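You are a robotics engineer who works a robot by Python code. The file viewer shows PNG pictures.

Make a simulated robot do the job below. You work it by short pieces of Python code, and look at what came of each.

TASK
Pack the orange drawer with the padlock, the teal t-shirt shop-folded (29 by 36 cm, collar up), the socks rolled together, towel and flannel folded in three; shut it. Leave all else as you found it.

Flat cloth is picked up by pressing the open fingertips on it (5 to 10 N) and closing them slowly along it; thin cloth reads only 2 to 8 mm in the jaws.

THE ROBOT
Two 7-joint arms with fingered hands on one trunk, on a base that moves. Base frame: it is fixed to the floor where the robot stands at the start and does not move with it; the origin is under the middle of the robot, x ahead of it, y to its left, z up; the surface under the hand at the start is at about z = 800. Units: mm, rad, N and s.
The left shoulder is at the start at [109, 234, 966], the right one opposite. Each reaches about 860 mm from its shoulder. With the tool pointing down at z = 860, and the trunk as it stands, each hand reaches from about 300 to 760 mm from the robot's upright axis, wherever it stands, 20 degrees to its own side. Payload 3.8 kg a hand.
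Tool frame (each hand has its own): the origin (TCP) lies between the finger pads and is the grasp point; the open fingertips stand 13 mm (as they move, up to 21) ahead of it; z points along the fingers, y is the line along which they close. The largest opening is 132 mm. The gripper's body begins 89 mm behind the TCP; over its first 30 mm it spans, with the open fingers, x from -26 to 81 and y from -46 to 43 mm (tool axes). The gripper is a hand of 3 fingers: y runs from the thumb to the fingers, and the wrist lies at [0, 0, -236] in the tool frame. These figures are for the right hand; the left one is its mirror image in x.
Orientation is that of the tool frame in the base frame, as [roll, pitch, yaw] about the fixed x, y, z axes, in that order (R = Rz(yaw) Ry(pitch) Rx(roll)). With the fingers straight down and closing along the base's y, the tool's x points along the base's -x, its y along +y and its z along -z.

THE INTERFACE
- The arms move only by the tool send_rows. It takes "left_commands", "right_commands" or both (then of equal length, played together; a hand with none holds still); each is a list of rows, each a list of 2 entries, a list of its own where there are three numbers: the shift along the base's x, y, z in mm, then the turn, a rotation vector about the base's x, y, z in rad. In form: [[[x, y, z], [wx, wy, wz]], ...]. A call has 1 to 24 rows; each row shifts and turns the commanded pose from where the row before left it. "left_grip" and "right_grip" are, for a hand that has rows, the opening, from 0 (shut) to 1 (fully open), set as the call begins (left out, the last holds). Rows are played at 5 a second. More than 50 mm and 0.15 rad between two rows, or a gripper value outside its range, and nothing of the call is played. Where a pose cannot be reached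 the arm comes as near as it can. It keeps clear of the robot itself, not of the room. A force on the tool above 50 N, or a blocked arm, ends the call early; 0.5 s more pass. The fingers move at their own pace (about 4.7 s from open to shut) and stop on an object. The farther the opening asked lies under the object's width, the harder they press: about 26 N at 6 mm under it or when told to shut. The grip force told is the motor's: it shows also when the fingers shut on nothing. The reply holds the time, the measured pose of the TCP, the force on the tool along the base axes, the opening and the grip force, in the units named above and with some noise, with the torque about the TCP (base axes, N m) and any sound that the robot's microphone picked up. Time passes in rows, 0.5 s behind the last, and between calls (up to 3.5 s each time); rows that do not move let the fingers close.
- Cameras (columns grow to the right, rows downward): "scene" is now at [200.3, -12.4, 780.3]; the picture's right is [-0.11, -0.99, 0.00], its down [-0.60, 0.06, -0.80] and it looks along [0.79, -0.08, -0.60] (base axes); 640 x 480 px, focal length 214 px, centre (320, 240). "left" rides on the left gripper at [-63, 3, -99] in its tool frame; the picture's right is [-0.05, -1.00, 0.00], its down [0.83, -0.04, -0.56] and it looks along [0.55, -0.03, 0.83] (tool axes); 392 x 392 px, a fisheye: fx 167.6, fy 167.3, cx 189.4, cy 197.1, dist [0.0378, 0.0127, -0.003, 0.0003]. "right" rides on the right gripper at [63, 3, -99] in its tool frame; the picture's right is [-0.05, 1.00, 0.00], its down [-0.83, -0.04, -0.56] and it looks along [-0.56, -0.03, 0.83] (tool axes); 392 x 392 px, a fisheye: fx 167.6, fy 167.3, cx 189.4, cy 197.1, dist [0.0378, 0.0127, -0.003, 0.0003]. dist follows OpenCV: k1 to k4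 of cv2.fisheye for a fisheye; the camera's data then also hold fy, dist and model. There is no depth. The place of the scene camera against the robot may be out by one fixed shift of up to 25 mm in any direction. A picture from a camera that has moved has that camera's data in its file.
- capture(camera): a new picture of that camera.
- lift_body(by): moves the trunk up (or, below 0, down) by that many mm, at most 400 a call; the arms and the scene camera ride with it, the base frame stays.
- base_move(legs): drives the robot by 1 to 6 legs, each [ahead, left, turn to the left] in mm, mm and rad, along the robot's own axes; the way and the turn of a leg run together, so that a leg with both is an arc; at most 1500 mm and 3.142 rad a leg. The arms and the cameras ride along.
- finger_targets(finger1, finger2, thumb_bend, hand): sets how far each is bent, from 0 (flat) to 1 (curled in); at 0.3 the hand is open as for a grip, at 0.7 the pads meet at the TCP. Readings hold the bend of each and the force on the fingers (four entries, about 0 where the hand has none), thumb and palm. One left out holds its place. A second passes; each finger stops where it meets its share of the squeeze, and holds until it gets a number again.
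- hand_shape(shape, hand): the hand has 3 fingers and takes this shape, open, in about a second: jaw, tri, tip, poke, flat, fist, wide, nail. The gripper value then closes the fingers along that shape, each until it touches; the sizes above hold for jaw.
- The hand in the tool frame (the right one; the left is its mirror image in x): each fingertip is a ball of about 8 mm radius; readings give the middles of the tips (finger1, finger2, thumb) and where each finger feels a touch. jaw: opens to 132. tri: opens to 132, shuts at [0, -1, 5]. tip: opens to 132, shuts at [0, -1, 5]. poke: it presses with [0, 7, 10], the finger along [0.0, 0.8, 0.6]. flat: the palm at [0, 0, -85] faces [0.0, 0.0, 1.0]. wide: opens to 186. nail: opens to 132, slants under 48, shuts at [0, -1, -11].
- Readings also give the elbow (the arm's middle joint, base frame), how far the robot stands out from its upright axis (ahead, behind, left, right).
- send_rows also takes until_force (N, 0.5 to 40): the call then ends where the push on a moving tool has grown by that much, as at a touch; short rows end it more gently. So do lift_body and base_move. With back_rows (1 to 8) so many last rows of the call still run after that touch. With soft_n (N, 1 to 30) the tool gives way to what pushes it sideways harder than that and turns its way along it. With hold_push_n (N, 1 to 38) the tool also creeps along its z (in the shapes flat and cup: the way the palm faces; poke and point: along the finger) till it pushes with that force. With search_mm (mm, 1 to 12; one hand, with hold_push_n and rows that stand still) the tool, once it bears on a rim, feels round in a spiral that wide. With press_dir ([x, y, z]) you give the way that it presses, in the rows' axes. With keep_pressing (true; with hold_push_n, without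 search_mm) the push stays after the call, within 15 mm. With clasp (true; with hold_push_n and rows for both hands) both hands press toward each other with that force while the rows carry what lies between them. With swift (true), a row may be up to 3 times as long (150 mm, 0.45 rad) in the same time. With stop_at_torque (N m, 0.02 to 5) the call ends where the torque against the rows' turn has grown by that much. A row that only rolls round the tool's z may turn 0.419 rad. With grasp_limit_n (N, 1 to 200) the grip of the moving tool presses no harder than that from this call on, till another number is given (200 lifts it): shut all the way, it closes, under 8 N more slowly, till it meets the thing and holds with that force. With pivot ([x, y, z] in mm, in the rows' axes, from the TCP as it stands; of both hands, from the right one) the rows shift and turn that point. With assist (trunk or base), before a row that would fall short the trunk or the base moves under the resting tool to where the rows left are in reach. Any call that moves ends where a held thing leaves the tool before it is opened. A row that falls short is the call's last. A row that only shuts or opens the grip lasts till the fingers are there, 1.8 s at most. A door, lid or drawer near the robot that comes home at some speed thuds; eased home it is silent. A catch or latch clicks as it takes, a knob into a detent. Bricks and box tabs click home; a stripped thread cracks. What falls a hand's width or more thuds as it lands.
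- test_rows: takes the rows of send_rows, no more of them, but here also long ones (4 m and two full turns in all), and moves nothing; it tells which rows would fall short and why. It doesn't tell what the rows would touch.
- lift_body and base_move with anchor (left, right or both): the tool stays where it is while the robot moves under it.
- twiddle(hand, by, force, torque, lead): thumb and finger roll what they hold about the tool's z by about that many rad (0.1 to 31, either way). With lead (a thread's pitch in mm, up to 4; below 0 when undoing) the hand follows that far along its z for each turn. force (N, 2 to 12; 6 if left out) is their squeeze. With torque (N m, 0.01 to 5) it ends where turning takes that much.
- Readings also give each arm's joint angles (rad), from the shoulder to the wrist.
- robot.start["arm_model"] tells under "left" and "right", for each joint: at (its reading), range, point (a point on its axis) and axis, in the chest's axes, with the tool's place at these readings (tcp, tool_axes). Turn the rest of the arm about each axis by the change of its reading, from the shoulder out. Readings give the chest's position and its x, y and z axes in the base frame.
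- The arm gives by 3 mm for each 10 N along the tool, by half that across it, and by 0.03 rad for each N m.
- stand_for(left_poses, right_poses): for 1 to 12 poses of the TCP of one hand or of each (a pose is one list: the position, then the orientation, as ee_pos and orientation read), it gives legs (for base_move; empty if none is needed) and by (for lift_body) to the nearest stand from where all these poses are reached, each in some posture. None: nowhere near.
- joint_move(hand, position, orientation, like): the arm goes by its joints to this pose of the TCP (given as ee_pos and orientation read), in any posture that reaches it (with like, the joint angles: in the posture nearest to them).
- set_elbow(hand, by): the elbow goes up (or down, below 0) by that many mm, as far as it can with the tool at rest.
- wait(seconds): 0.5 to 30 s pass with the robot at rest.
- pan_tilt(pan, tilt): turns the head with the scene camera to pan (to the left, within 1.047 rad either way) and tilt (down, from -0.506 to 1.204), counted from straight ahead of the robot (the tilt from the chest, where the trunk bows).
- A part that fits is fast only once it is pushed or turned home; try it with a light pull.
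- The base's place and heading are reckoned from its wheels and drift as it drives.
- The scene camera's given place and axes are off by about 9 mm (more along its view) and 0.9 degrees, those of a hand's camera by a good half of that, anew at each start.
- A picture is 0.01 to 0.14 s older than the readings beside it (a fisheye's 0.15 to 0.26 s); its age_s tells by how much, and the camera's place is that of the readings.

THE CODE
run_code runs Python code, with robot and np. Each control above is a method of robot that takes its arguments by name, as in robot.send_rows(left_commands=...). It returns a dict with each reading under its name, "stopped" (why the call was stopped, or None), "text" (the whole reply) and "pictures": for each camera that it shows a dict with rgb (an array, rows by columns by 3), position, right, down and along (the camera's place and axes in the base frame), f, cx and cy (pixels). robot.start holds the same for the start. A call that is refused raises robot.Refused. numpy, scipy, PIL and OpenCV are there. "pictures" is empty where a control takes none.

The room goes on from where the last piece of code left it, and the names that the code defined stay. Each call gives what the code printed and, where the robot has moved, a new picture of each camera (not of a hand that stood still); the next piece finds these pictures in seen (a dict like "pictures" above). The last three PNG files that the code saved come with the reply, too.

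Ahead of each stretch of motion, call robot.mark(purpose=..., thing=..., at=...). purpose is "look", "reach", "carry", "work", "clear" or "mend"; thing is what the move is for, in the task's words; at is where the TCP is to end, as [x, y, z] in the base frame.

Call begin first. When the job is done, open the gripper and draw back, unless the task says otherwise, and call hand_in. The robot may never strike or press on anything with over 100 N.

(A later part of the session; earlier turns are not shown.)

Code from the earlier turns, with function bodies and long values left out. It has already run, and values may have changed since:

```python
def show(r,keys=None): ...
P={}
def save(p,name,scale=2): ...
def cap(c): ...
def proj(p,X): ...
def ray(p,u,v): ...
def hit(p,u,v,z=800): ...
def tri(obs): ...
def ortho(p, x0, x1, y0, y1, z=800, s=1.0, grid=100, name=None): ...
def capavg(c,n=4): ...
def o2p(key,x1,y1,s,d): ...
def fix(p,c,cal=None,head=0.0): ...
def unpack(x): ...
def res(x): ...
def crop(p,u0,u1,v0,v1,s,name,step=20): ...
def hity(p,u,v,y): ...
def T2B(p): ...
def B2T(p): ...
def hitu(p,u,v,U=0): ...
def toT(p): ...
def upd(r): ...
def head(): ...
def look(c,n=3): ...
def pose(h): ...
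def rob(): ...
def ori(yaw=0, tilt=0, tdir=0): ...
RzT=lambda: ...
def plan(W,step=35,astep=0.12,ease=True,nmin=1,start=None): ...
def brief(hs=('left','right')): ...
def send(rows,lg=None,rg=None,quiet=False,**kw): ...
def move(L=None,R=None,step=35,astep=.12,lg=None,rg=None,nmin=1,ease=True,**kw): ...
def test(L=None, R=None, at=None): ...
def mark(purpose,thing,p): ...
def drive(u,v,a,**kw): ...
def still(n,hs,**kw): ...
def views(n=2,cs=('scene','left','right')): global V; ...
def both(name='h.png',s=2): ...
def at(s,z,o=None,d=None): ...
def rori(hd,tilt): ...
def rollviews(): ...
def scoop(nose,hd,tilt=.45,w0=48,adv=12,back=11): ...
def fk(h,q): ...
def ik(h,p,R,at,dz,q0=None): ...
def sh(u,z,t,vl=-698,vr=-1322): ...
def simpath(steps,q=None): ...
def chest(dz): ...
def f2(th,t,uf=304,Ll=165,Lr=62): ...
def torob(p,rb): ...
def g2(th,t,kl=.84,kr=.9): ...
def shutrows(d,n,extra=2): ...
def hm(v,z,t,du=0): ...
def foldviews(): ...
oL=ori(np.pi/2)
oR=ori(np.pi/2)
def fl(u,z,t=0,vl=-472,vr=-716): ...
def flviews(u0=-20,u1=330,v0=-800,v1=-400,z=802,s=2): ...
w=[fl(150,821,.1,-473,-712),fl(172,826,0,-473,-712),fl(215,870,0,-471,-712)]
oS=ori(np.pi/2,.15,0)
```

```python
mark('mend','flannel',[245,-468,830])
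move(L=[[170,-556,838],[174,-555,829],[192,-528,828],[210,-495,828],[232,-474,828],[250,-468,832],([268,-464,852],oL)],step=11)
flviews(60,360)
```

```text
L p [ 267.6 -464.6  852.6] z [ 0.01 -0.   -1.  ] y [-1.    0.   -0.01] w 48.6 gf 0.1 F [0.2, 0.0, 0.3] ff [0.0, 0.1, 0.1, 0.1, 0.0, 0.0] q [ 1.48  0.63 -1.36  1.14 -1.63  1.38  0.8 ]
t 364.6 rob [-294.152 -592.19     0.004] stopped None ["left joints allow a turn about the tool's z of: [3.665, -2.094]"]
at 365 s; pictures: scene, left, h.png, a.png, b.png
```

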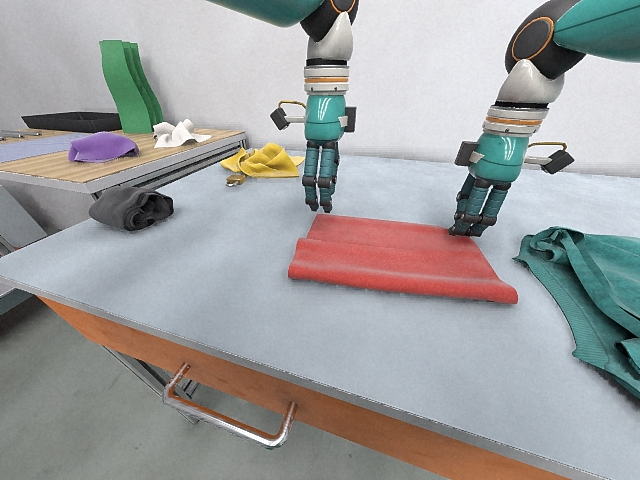

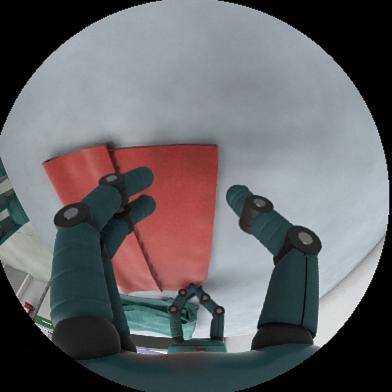

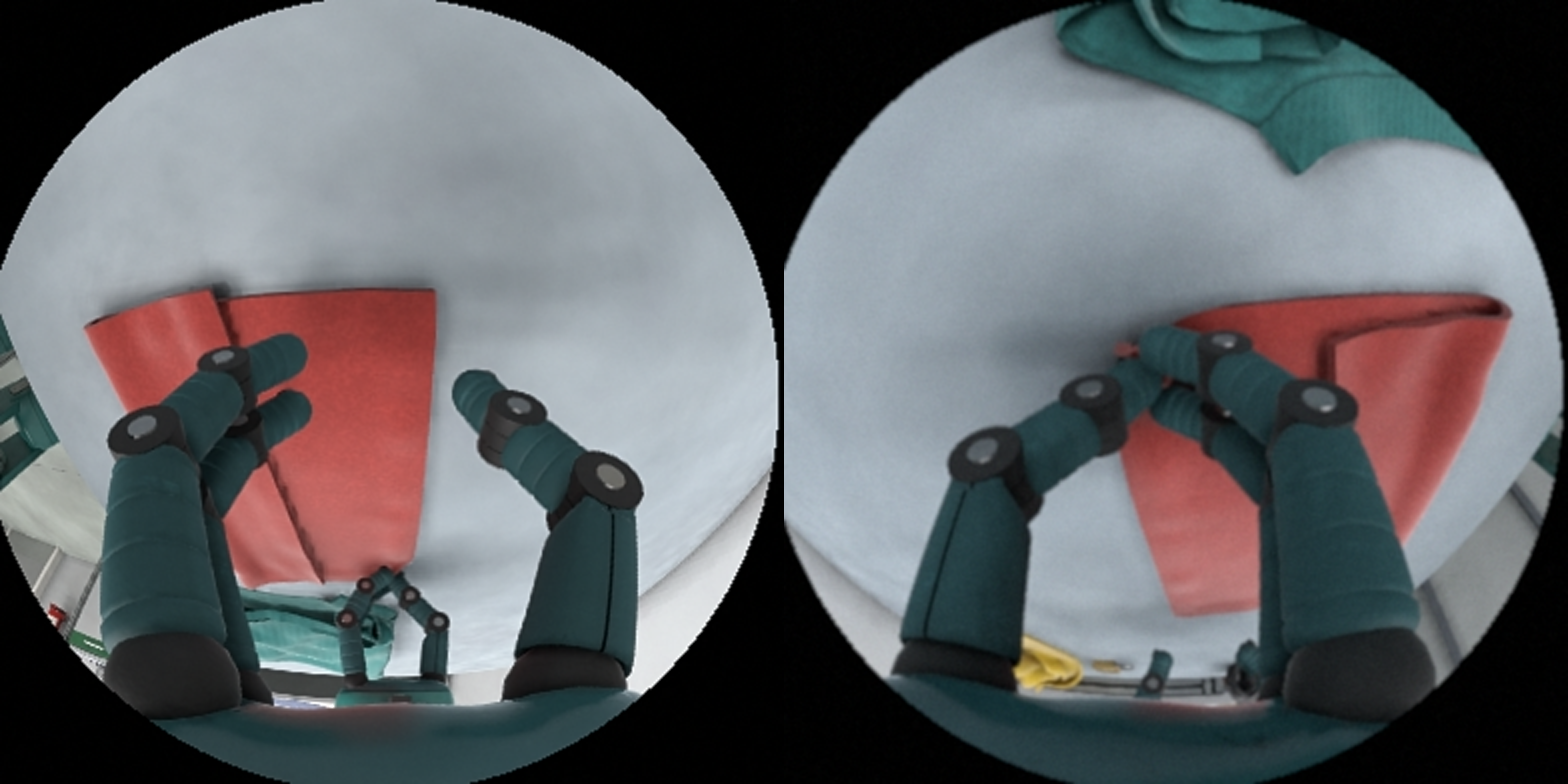

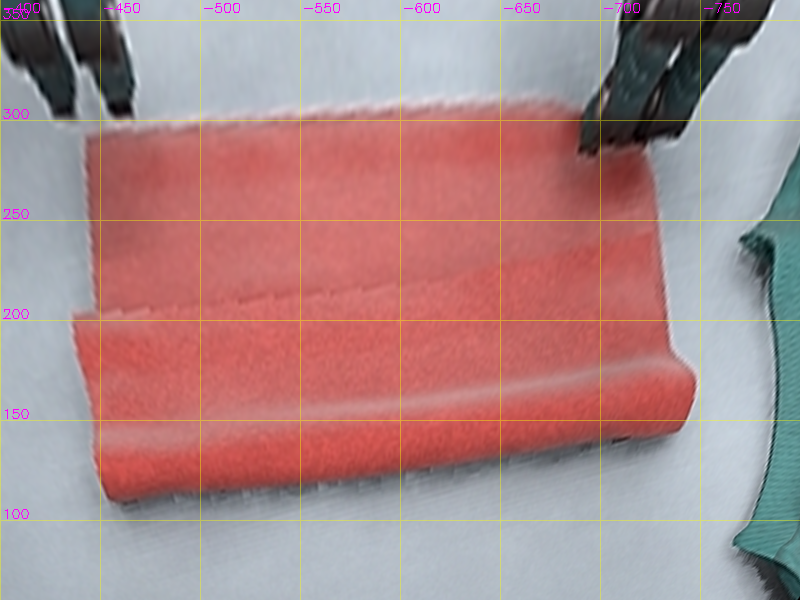

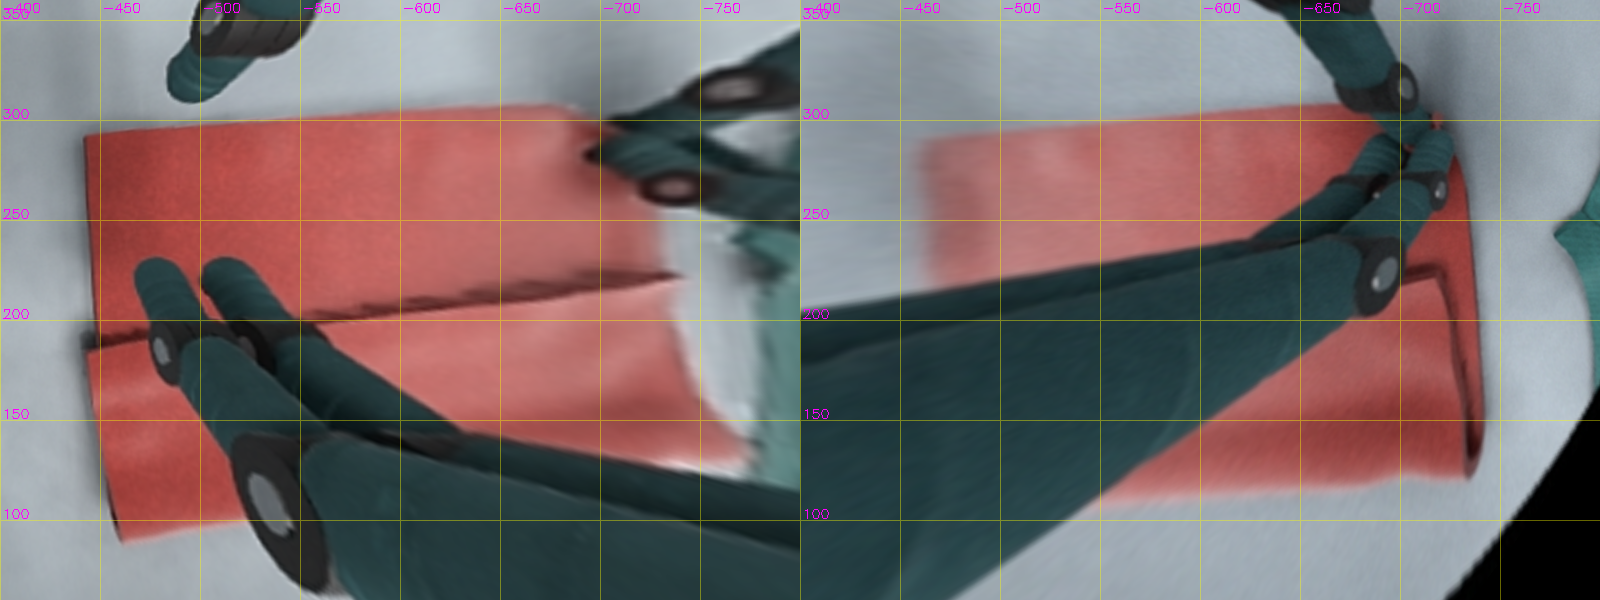

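```python
mark('reach','flannel',[284,-462,812])
move(L=[[282,-462,835],[284,-462,821]],lg=26/132,step=12,nmin=4,quiet=True)
still(6,['left'],hold_push_n=7)
still(7,['left'],hold_push_n=7,lg=0)
mark('work','flannel',[205,-465,866])
oT=lambda t:ori(np.pi/2+.08,t,0.08)
move(L=[[276,-462,826],([243,-464,848],oT(.05)),([208,-466,864],oT(.15))],R=[[286,-708,829],([262,-708,846],oT(.05)),([232,-710,860],oT(.15))],step=14)
flviews(60,360)
```

```text
L p [ 284.6 -461.3  812.9] z [ 0.01 -0.   -1.  ] y [-1.    0.   -0.01] w 26.5 gf 0.0 F [-1.1, -0.1, 7.7] ff [0.1, 0.1, 0.0, 0.0, 0.0, 0.0] q [ 1.44  0.53 -1.38  0.94 -1.64  1.32  0.7 ]
t 367.7 rob [-294.152 -592.19     0.004] stopped None ["left joints allow a turn about the tool's z of: [3.665, -2.269]"]
L p [ 285.1 -461.6  813.7] z [ 0.01 -0.   -1.  ] y [-1.    0.   -0.01] w 0.0 gf 26.0 F [-0.7, 0.3, 7.2] ff [0.0, 0.1, 0.0, 0.0, 0.0, 0.0] q [ 1.44  0.53 -1.38  0.95 -1.64  1.32  0.7 ]
t 370.9 rob [-294.152 -592.19     0.004] stopped None ["left joints allow a turn about the tool's z of: [3.665, -2.269]"]
L p [ 208.1 -465.4  861.2] z [ 0.15  0.01 -0.99] y [-0.99 -0.08 -0.15] w 0.0 gf 3.5 F [0.3, -0.2, 0.5] ff [0.1, 0.0, 0.0, 0.1, 0.0, 0.0] q [ 1.45  0.82 -1.4   1.66 -1.82  1.31  1.25]
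R p [ 231.5 -710.6  856.7] z [ 0.14  0.01 -0.99] y [-0.99 -0.08 -0.14] w 0.0 gf 25.5 F [-0.4, 0.2, -0.2] ff [0.1, 0.0, 0.1, 0.0, 0.0, 0.0] q [ 1.34  0.74 -1.22  1.53  1.26 -1.4  -2.15]
t 373.3 rob [-294.152 -592.19     0.004] stopped None ["left joints allow a turn about the tool's z of: [4.189, -1.745]", "right joints allow a turn about the tool's z of: [5.76, -0.873]"]
at 373 s; pictures: scene, right, left, h.png, a.png, b.png
```

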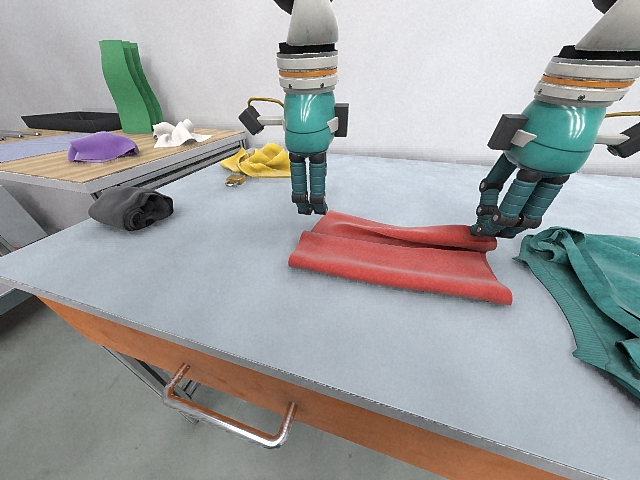

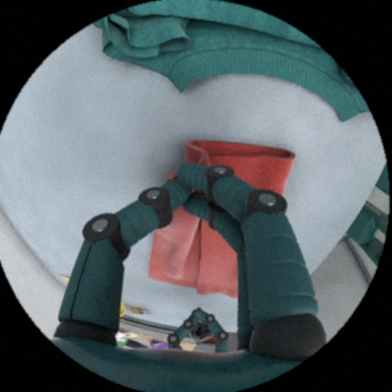

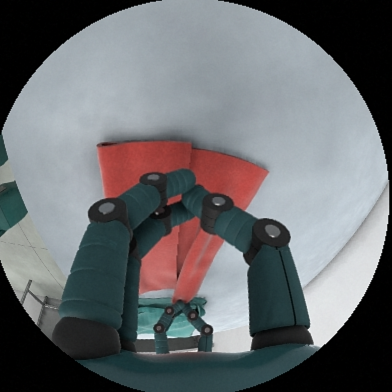

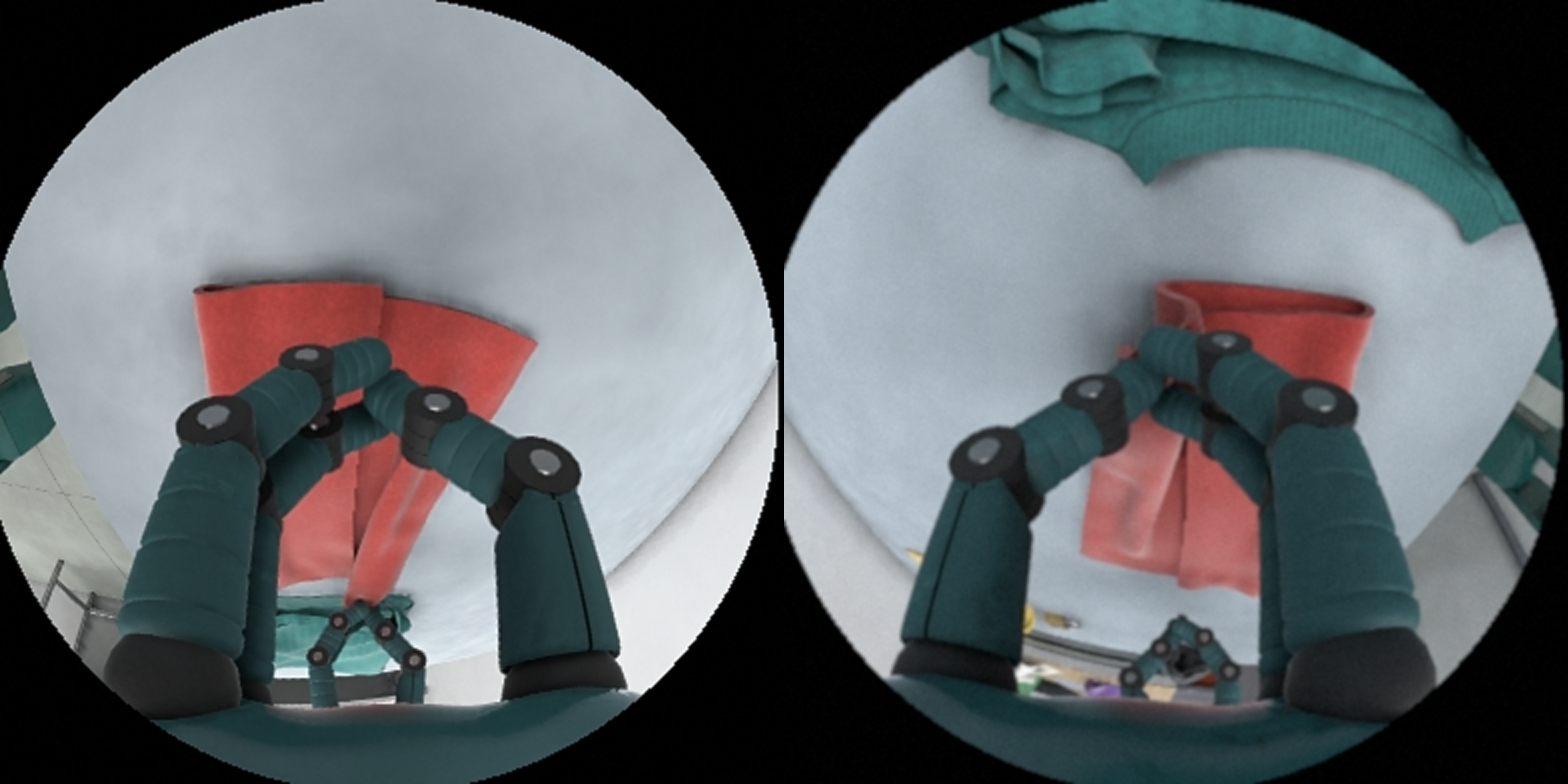

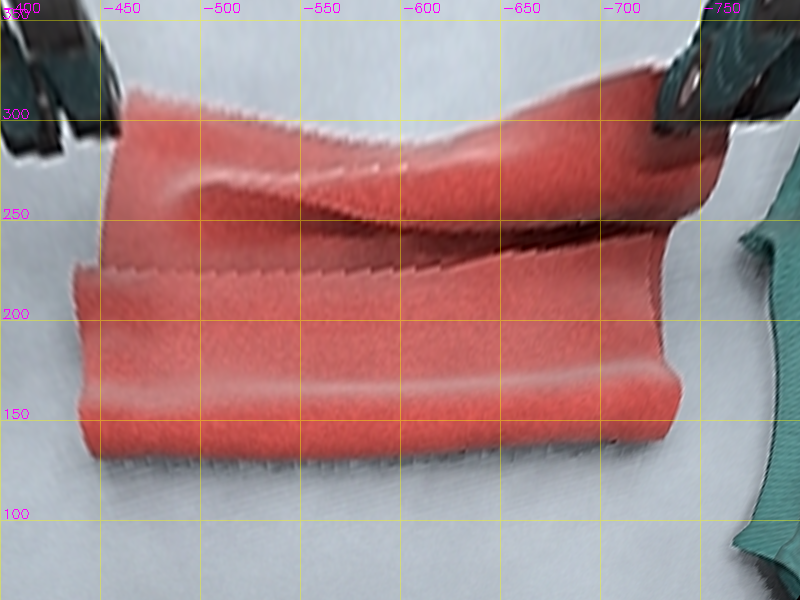

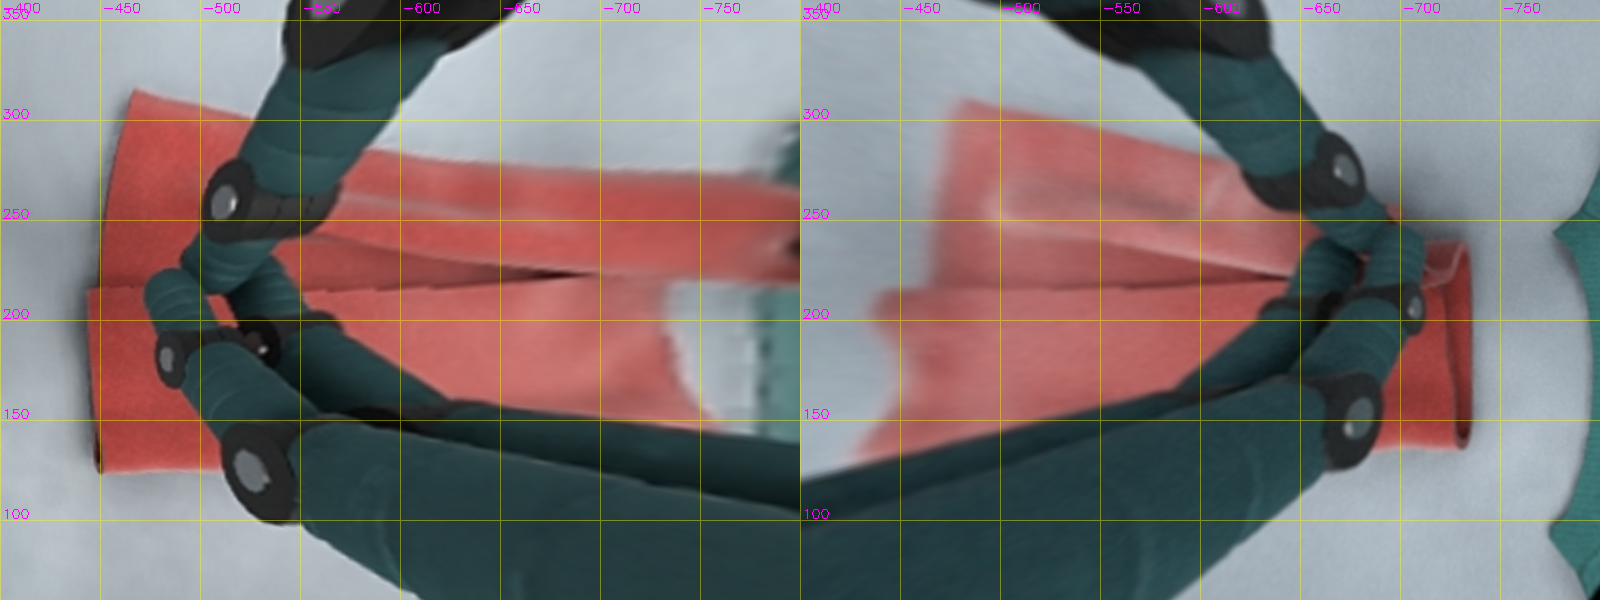

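```python
mark('mend','flannel',[289,-482,812])
o3=ori(np.pi/2-.2)
move(L=[([275,-479,850],o3),[289,-482,822]],lg=22/132,step=20,nmin=6,quiet=True)
still(6,['left'],hold_push_n=8)
still(7,['left'],hold_push_n=8,lg=0)
mark('work','flannel',[225,-468,860])
move(L=[[282,-479,828],([255,-472,846],oT(.05)),([225,-468,860],oT(.15))],step=14)
flviews(60,360)
```

```text
L p [ 288.3 -482.1  812.7] z [-0.01 -0.   -1.  ] y [-0.98  0.2   0.01] w 22.6 gf 0.1 F [-0.7, 0.9, 9.1] ff [0.1, 0.0, 0.0, 0.0, 0.0, 0.0] q [ 1.46  0.46 -1.38  0.85 -1.62  1.33  0.48]
t 376.9 rob [-294.152 -592.19     0.004] stopped None ["left joints allow a turn about the tool's z of: [3.491, -2.443]"]
L p [ 288.7 -483.1  813.3] z [-0.01 -0.   -1.  ] y [-0.98  0.2   0.01] w 0.0 gf 25.4 F [-0.7, -0.3, 7.9] ff [0.1, 0.0, 0.0, 0.1, 0.0, 0.0] q [ 1.46  0.46 -1.38  0.86 -1.62  1.33  0.48]
t 379.8 rob [-294.152 -592.19     0.004] stopped None ["left joints allow a turn about the tool's z of: [3.491, -2.443]"]
L p [ 224.7 -467.   856.4] z [ 0.15  0.02 -0.99] y [-0.99 -0.08 -0.15] w 0.0 gf 26.1 F [0.2, -0.5, 0.3] ff [0.1, 0.0, 0.0, 0.0, 0.1, 0.0] q [ 1.46  0.78 -1.4   1.57 -1.8   1.3   1.21]
t 381.9 rob [-294.152 -592.19     0.004] stopped None ["left joints allow a turn about the tool's z of: [4.189, -2.443]"]
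at 382 s; pictures: scene, left, h.png, a.png, b.png
```

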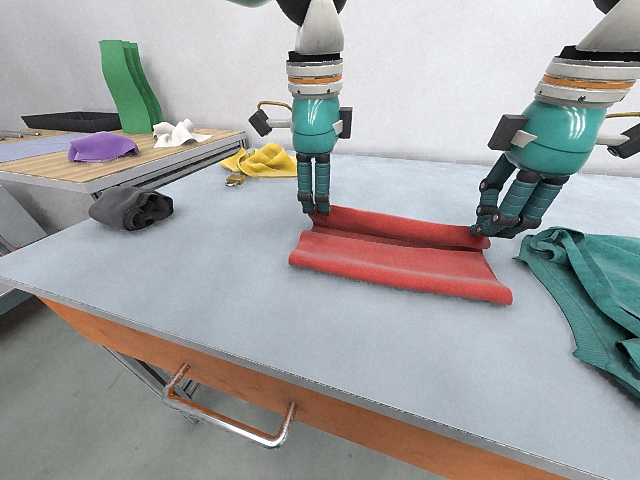

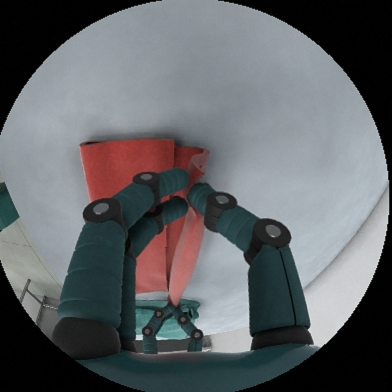

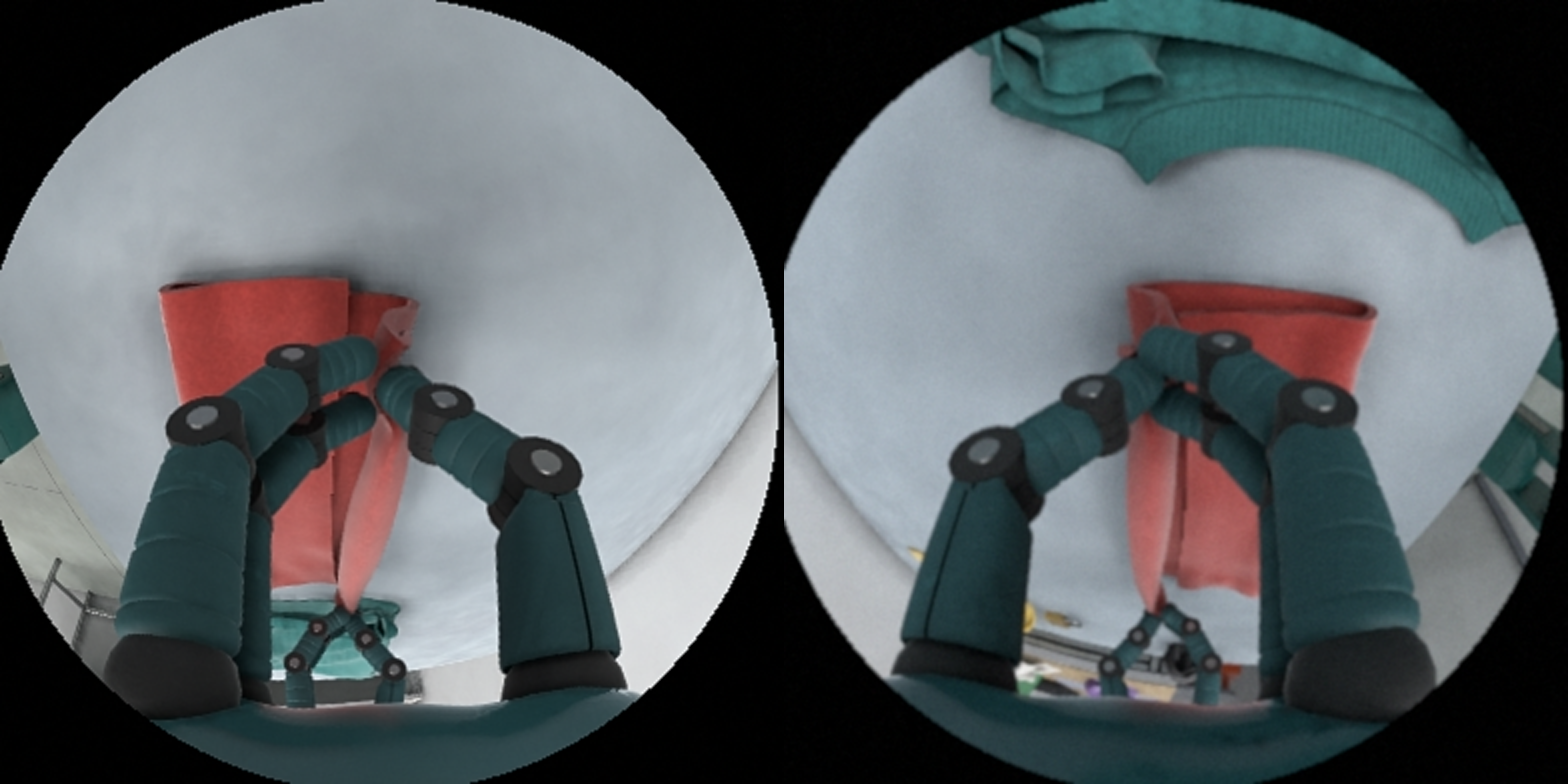

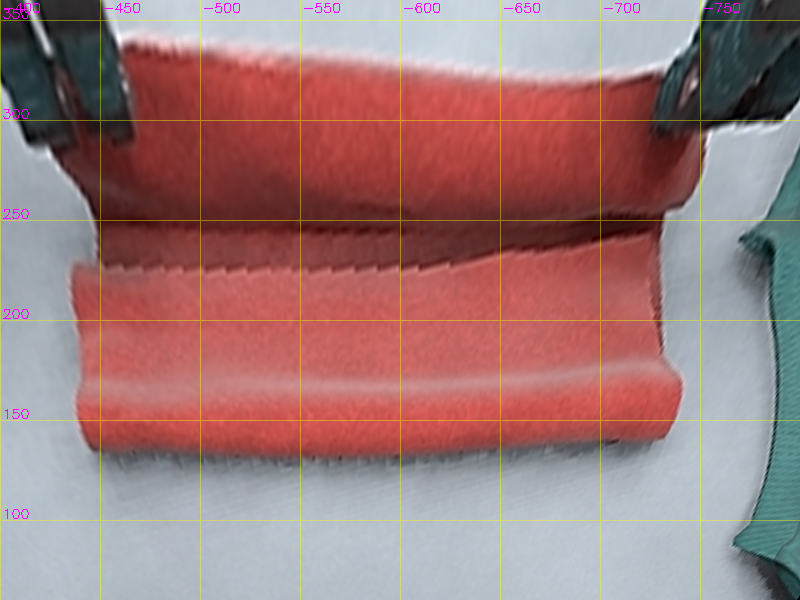

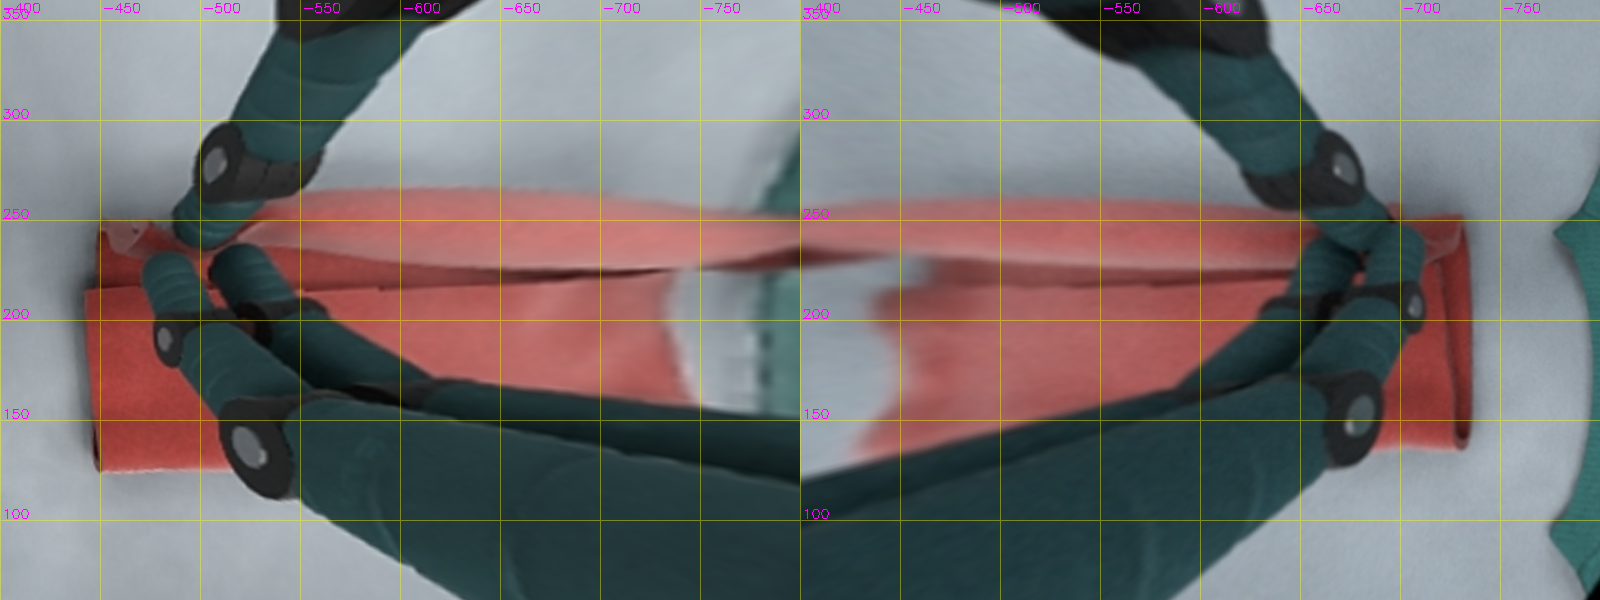

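```python
mark('work','flannel',[163,-465,833])
oT=lambda t:ori(np.pi/2+.04,t,0.04)
move(L=[([195,-466,848],oT(.3)),([163,-466,834],oT(.5))],R=[([203,-711,848],oT(.3)),([170,-712,834],oT(.5))],step=12,astep=.08)
flviews(60,360)
```

```text
L p [ 163.5 -467.1  833.8] z [ 0.48  0.01 -0.88] y [-0.88 -0.04 -0.48] w 0.0 gf 26.1 F [0.4, -1.5, 0.3] ff [0.1, 0.0, 0.0, 0.1, 0.1, 0.0] q [ 1.35  0.88 -1.52  2.07 -2.41  1.3   1.69]
R p [ 169.6 -712.   833.3] z [ 0.47  0.02 -0.88] y [-0.88 -0.04 -0.47] w 0.0 gf 25.8 F [0.0, 1.6, 0.5] ff [0.0, 0.0, 0.0, 0.0, 0.0, 0.1] q [ 1.18  0.87 -1.32  2.05  0.7  -1.36 -1.66]
t 383.9 rob [-294.152 -592.19     0.004] stopped None ["left joints allow a turn about the tool's z of: [5.585, -2.094]", "right joints allow a turn about the tool's z of: [4.712, -2.443]"]
at 385 s; pictures: scene, right, left, h.png, a.png, b.png
```

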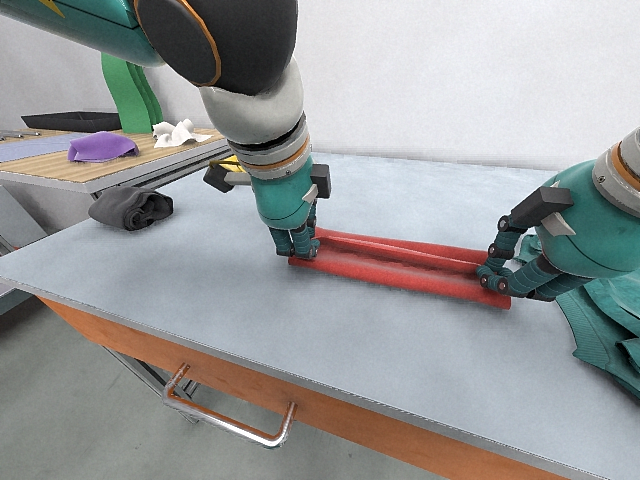

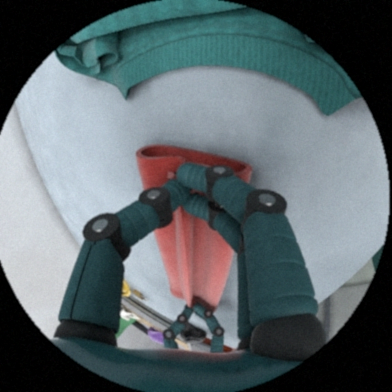

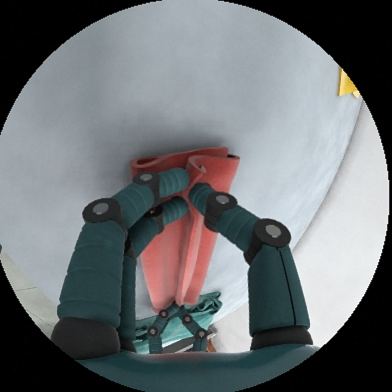

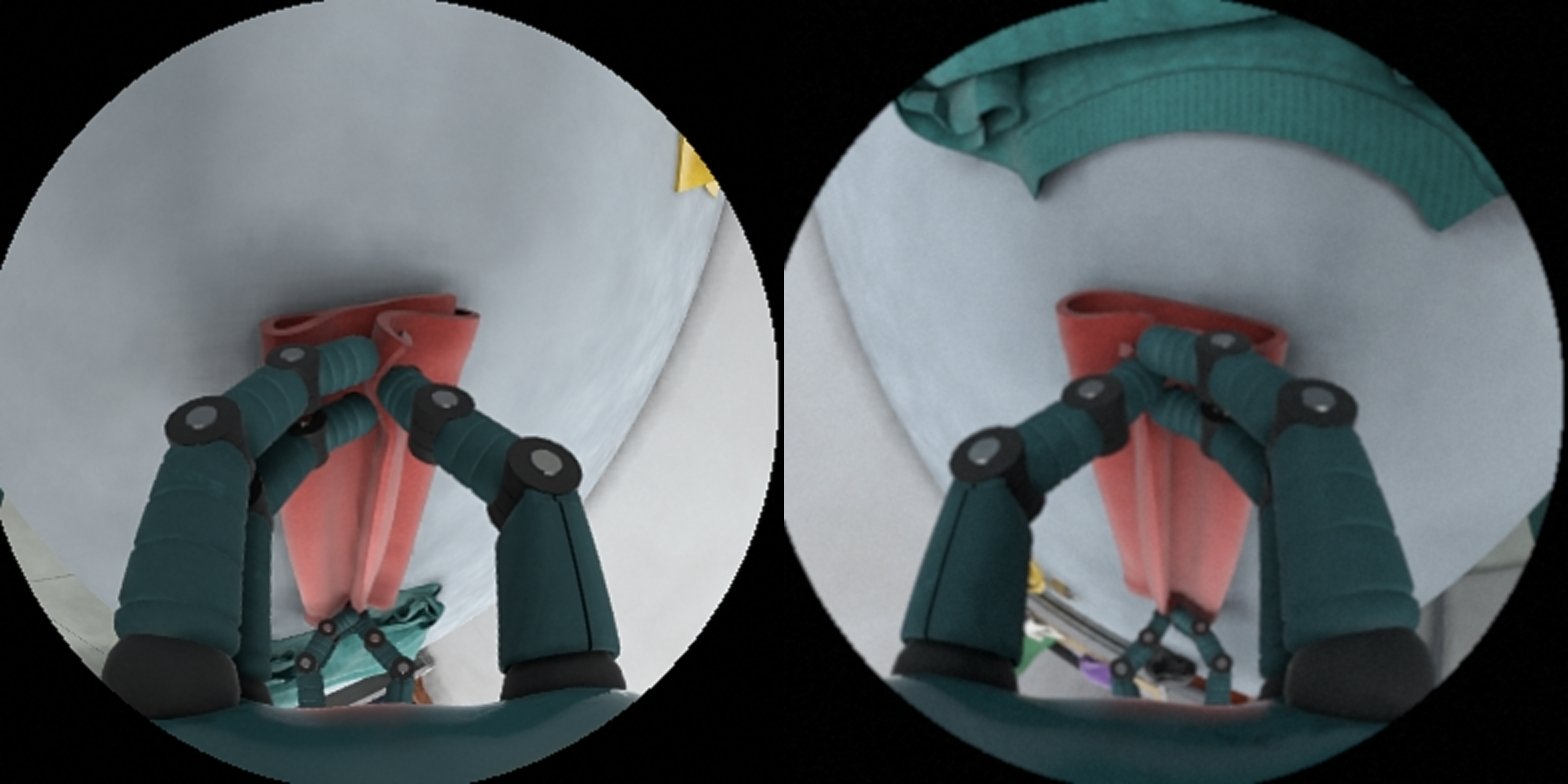

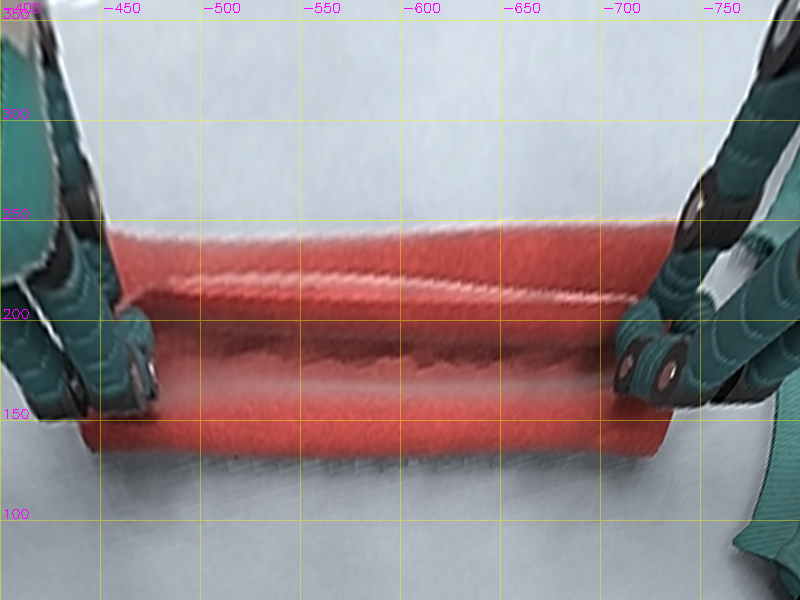

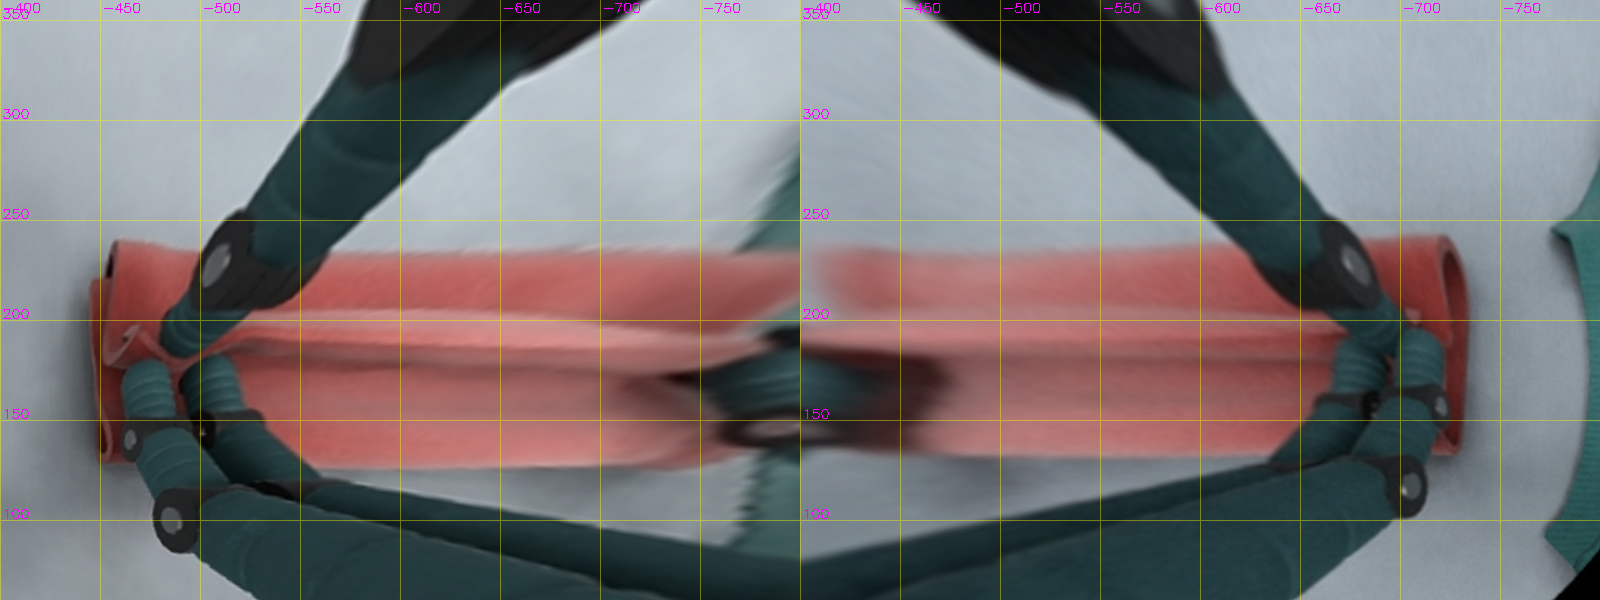

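```python
mark('clear','flannel',[125,-466,900])
move(L=[([156,-466,834],oT(.3))],R=[([162,-712,835],oT(.3))],lg=16/132,rg=16/132,nmin=5,ease=False,quiet=True)
move(L=[([142,-466,832],oT(.1)),([120,-466,833],oT(0)),([118,-464,860],oT(0)),([150,-460,920],oL)],R=[([147,-712,834],oT(.1)),([124,-712,835],oT(0)),([122,-712,862],oT(0)),([150,-712,920],oR)],step=13)
flviews(30,330,z=810)
```

```text
L p [ 149.7 -459.4  919.4] z [ 0.  0. -1.] y [-1.    0.01 -0.  ] w 16.1 gf 0.0 F [0.0, -0.3, 0.4] ff [0.0, 0.0, 0.0, 0.0, 0.0, 0.1] q [ 1.53  0.92 -1.36  1.81 -1.58  1.44  1.19]
R p [ 150.5 -711.5  919.6] z [-0.    0.01 -1.  ] y [-1.  0.  0.] w 15.1 gf 0.1 F [-0.8, -0.6, -0.3] ff [0.0, 0.0, 0.1, 0.0, 0.0, 0.0] q [ 1.38  0.85 -1.14  1.8   1.46 -1.59 -1.92]
t 389.9 rob [-294.152 -592.19     0.004] stopped None ["left joints allow a turn about the tool's z of: [4.189, -1.745]", "right joints allow a turn about the tool's z of: [5.061, -1.047]"]
at 390 s; pictures: scene, right, left, h.png, a.png, b.png
```

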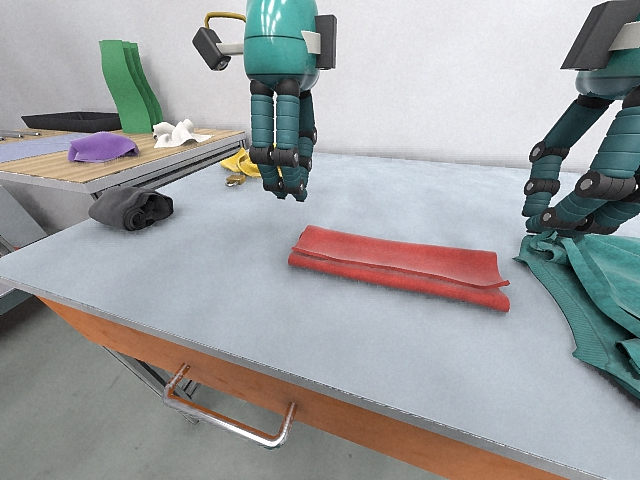

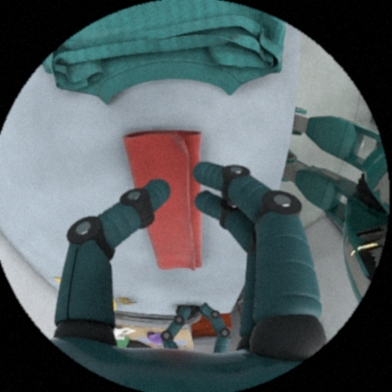

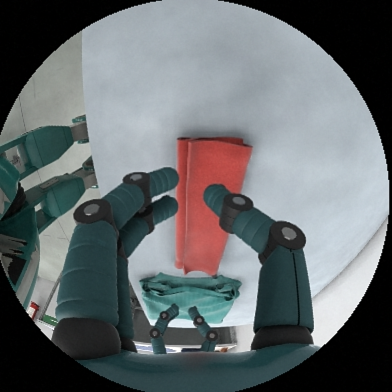

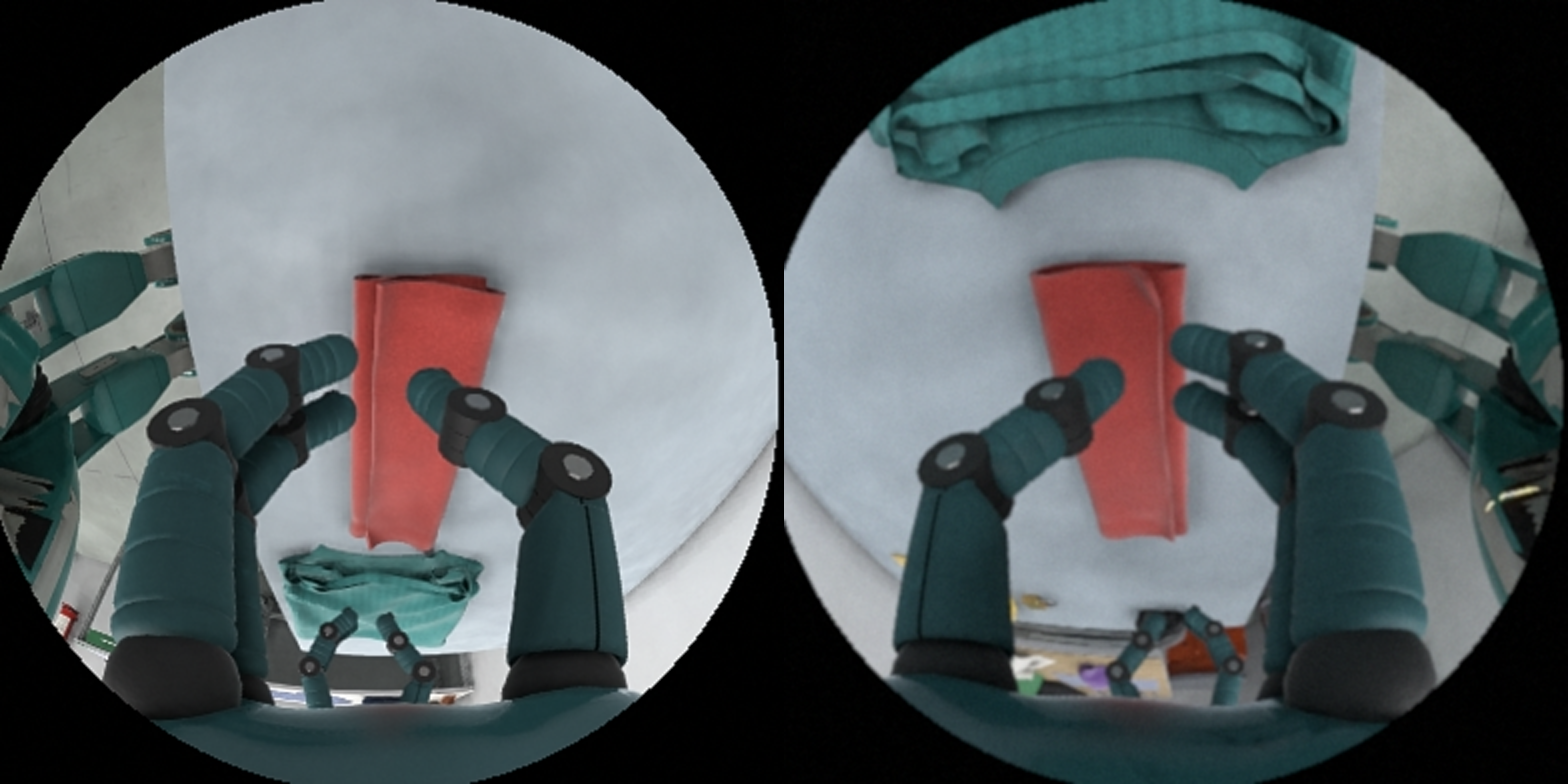

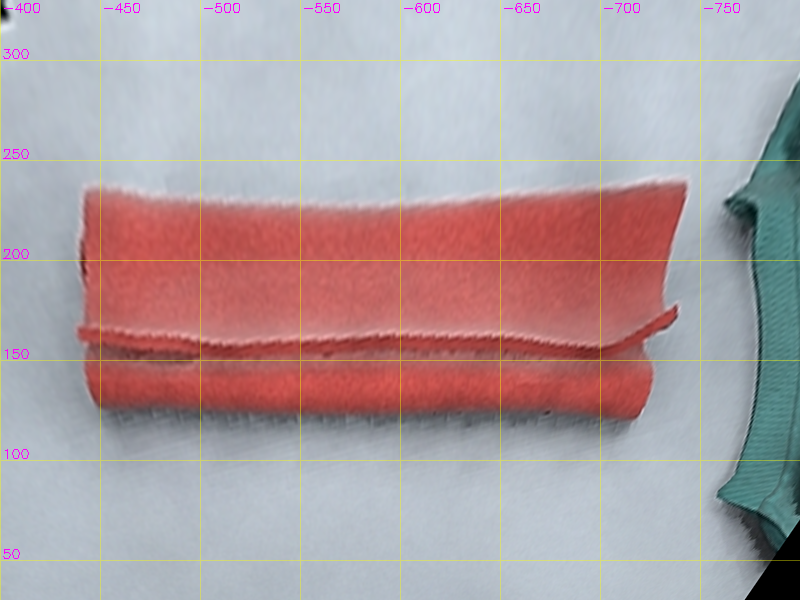

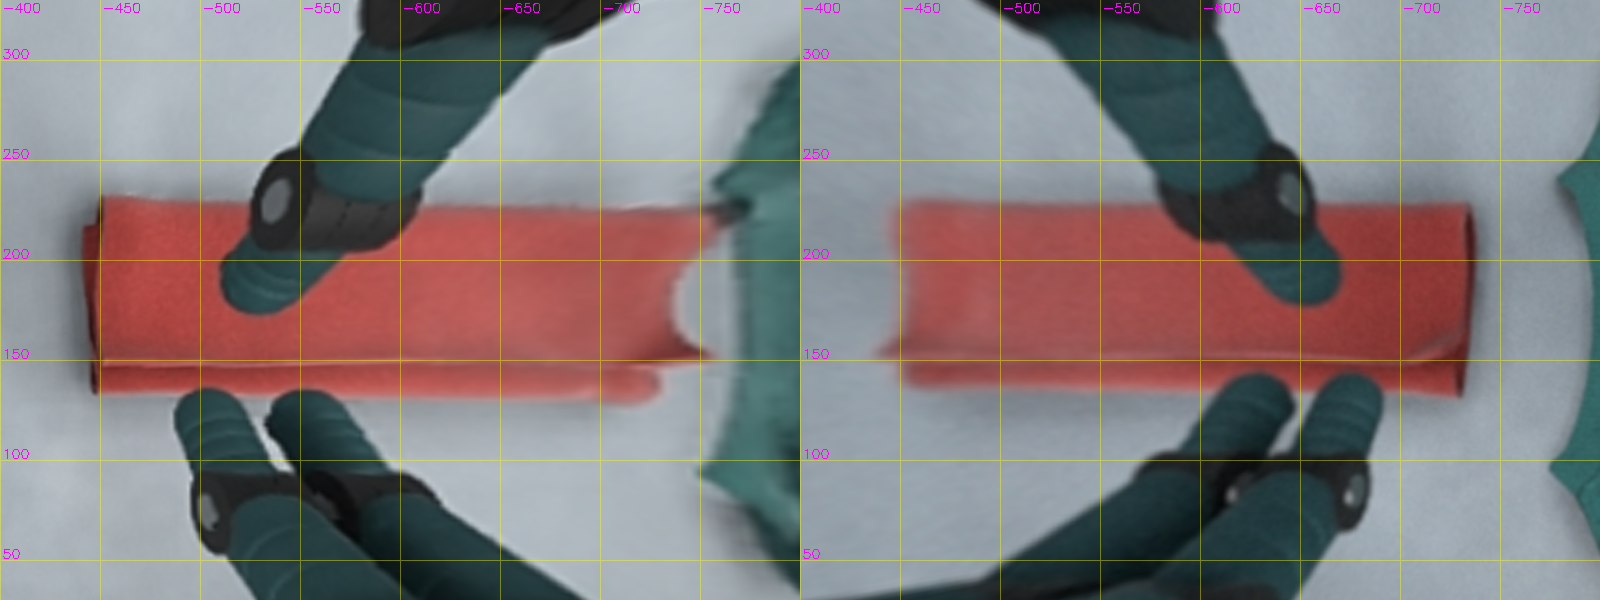

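```python
P['fl_done']=V
for at_,dz in (([-192,-600,-0.1],-110),([-192,-600,-0.15],-90)):
    q,e,er,el=ik('left',[500,-305,812],ori(np.pi/2+.9),at_,dz);print(q.round(2),e,er)
mark('reach','towel',[480,-310,930])
move(L=[([260,-400,1040],ori(np.pi/2+.3))],R=[([230,-690,1040],oR)],lg=24/132,rg=24/132,quiet=True)
drive(-197,-605,-0.12)
upd(robot.lift_body(by=-100));brief()
upd(robot.pan_tilt(pan=0.4,tilt=0.45))
test(L=[([485,-300,935],ori(np.pi/2+.7)),[500,-305,812]])
```

```text
[ 1.74  0.95 -1.27  0.75 -1.53  1.5   1.17] 0.012706790637641432 7.708161430082974e-05
[ 1.64  0.98 -1.28  0.75 -1.52  1.46  1.17] 0.01211603201165055 7.262112587742283e-05
L p [ 380.6 -480.7 1040.9] z [ 0. -0. -1.] y [-0.98 -0.18 -0.  ] w 23.7 gf 0.1 F [0.0, -0.1, 0.5] ff [0.1, 0.1, 0.1, 0.0, 0.0, 0.1] q [ 1.71  0.9  -1.28  1.28 -1.43  1.65  1.04]
R p [ 314.9 -765.6 1040.7] z [ 0. -0. -1.] y [-0.99  0.12 -0.  ] w 22.9 gf 0.0 F [-0.8, -0.1, 0.0] ff [0.0, 0.0, 0.0, 0.0, 0.0, 0.1] q [ 1.65  0.72 -1.09  1.36  1.59 -1.76 -2.14]
t 393.4 rob [-192.469 -607.453   -0.118] stopped None []
L p [ 380.5 -481.2  942.7] z [ 0.01  0.   -1.  ] y [-0.98 -0.18 -0.01] w 23.7 gf 0.1 F [0.0, -0.3, 0.4] ff [0.1, 0.1, 0.0, 0.1, 0.1, 0.0] q [ 1.85  1.07 -0.99  1.58 -1.52  1.82  1.24]
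R p [ 315.2 -766.2  941.9] z [ 0.01 -0.   -1.  ] y [-0.99  0.12 -0.01] w 22.9 gf 0.2 F [-0.2, -0.7, -0.1] ff [0.1, 0.0, 0.0, 0.1, 0.1, 0.1] q [ 1.76  0.78 -0.76  1.64  1.46 -2.01 -1.96]
t 395.2 rob [-192.271 -607.425   -0.118] stopped None []
every row is in reach
at 396 s; pictures: scene, right, left
```

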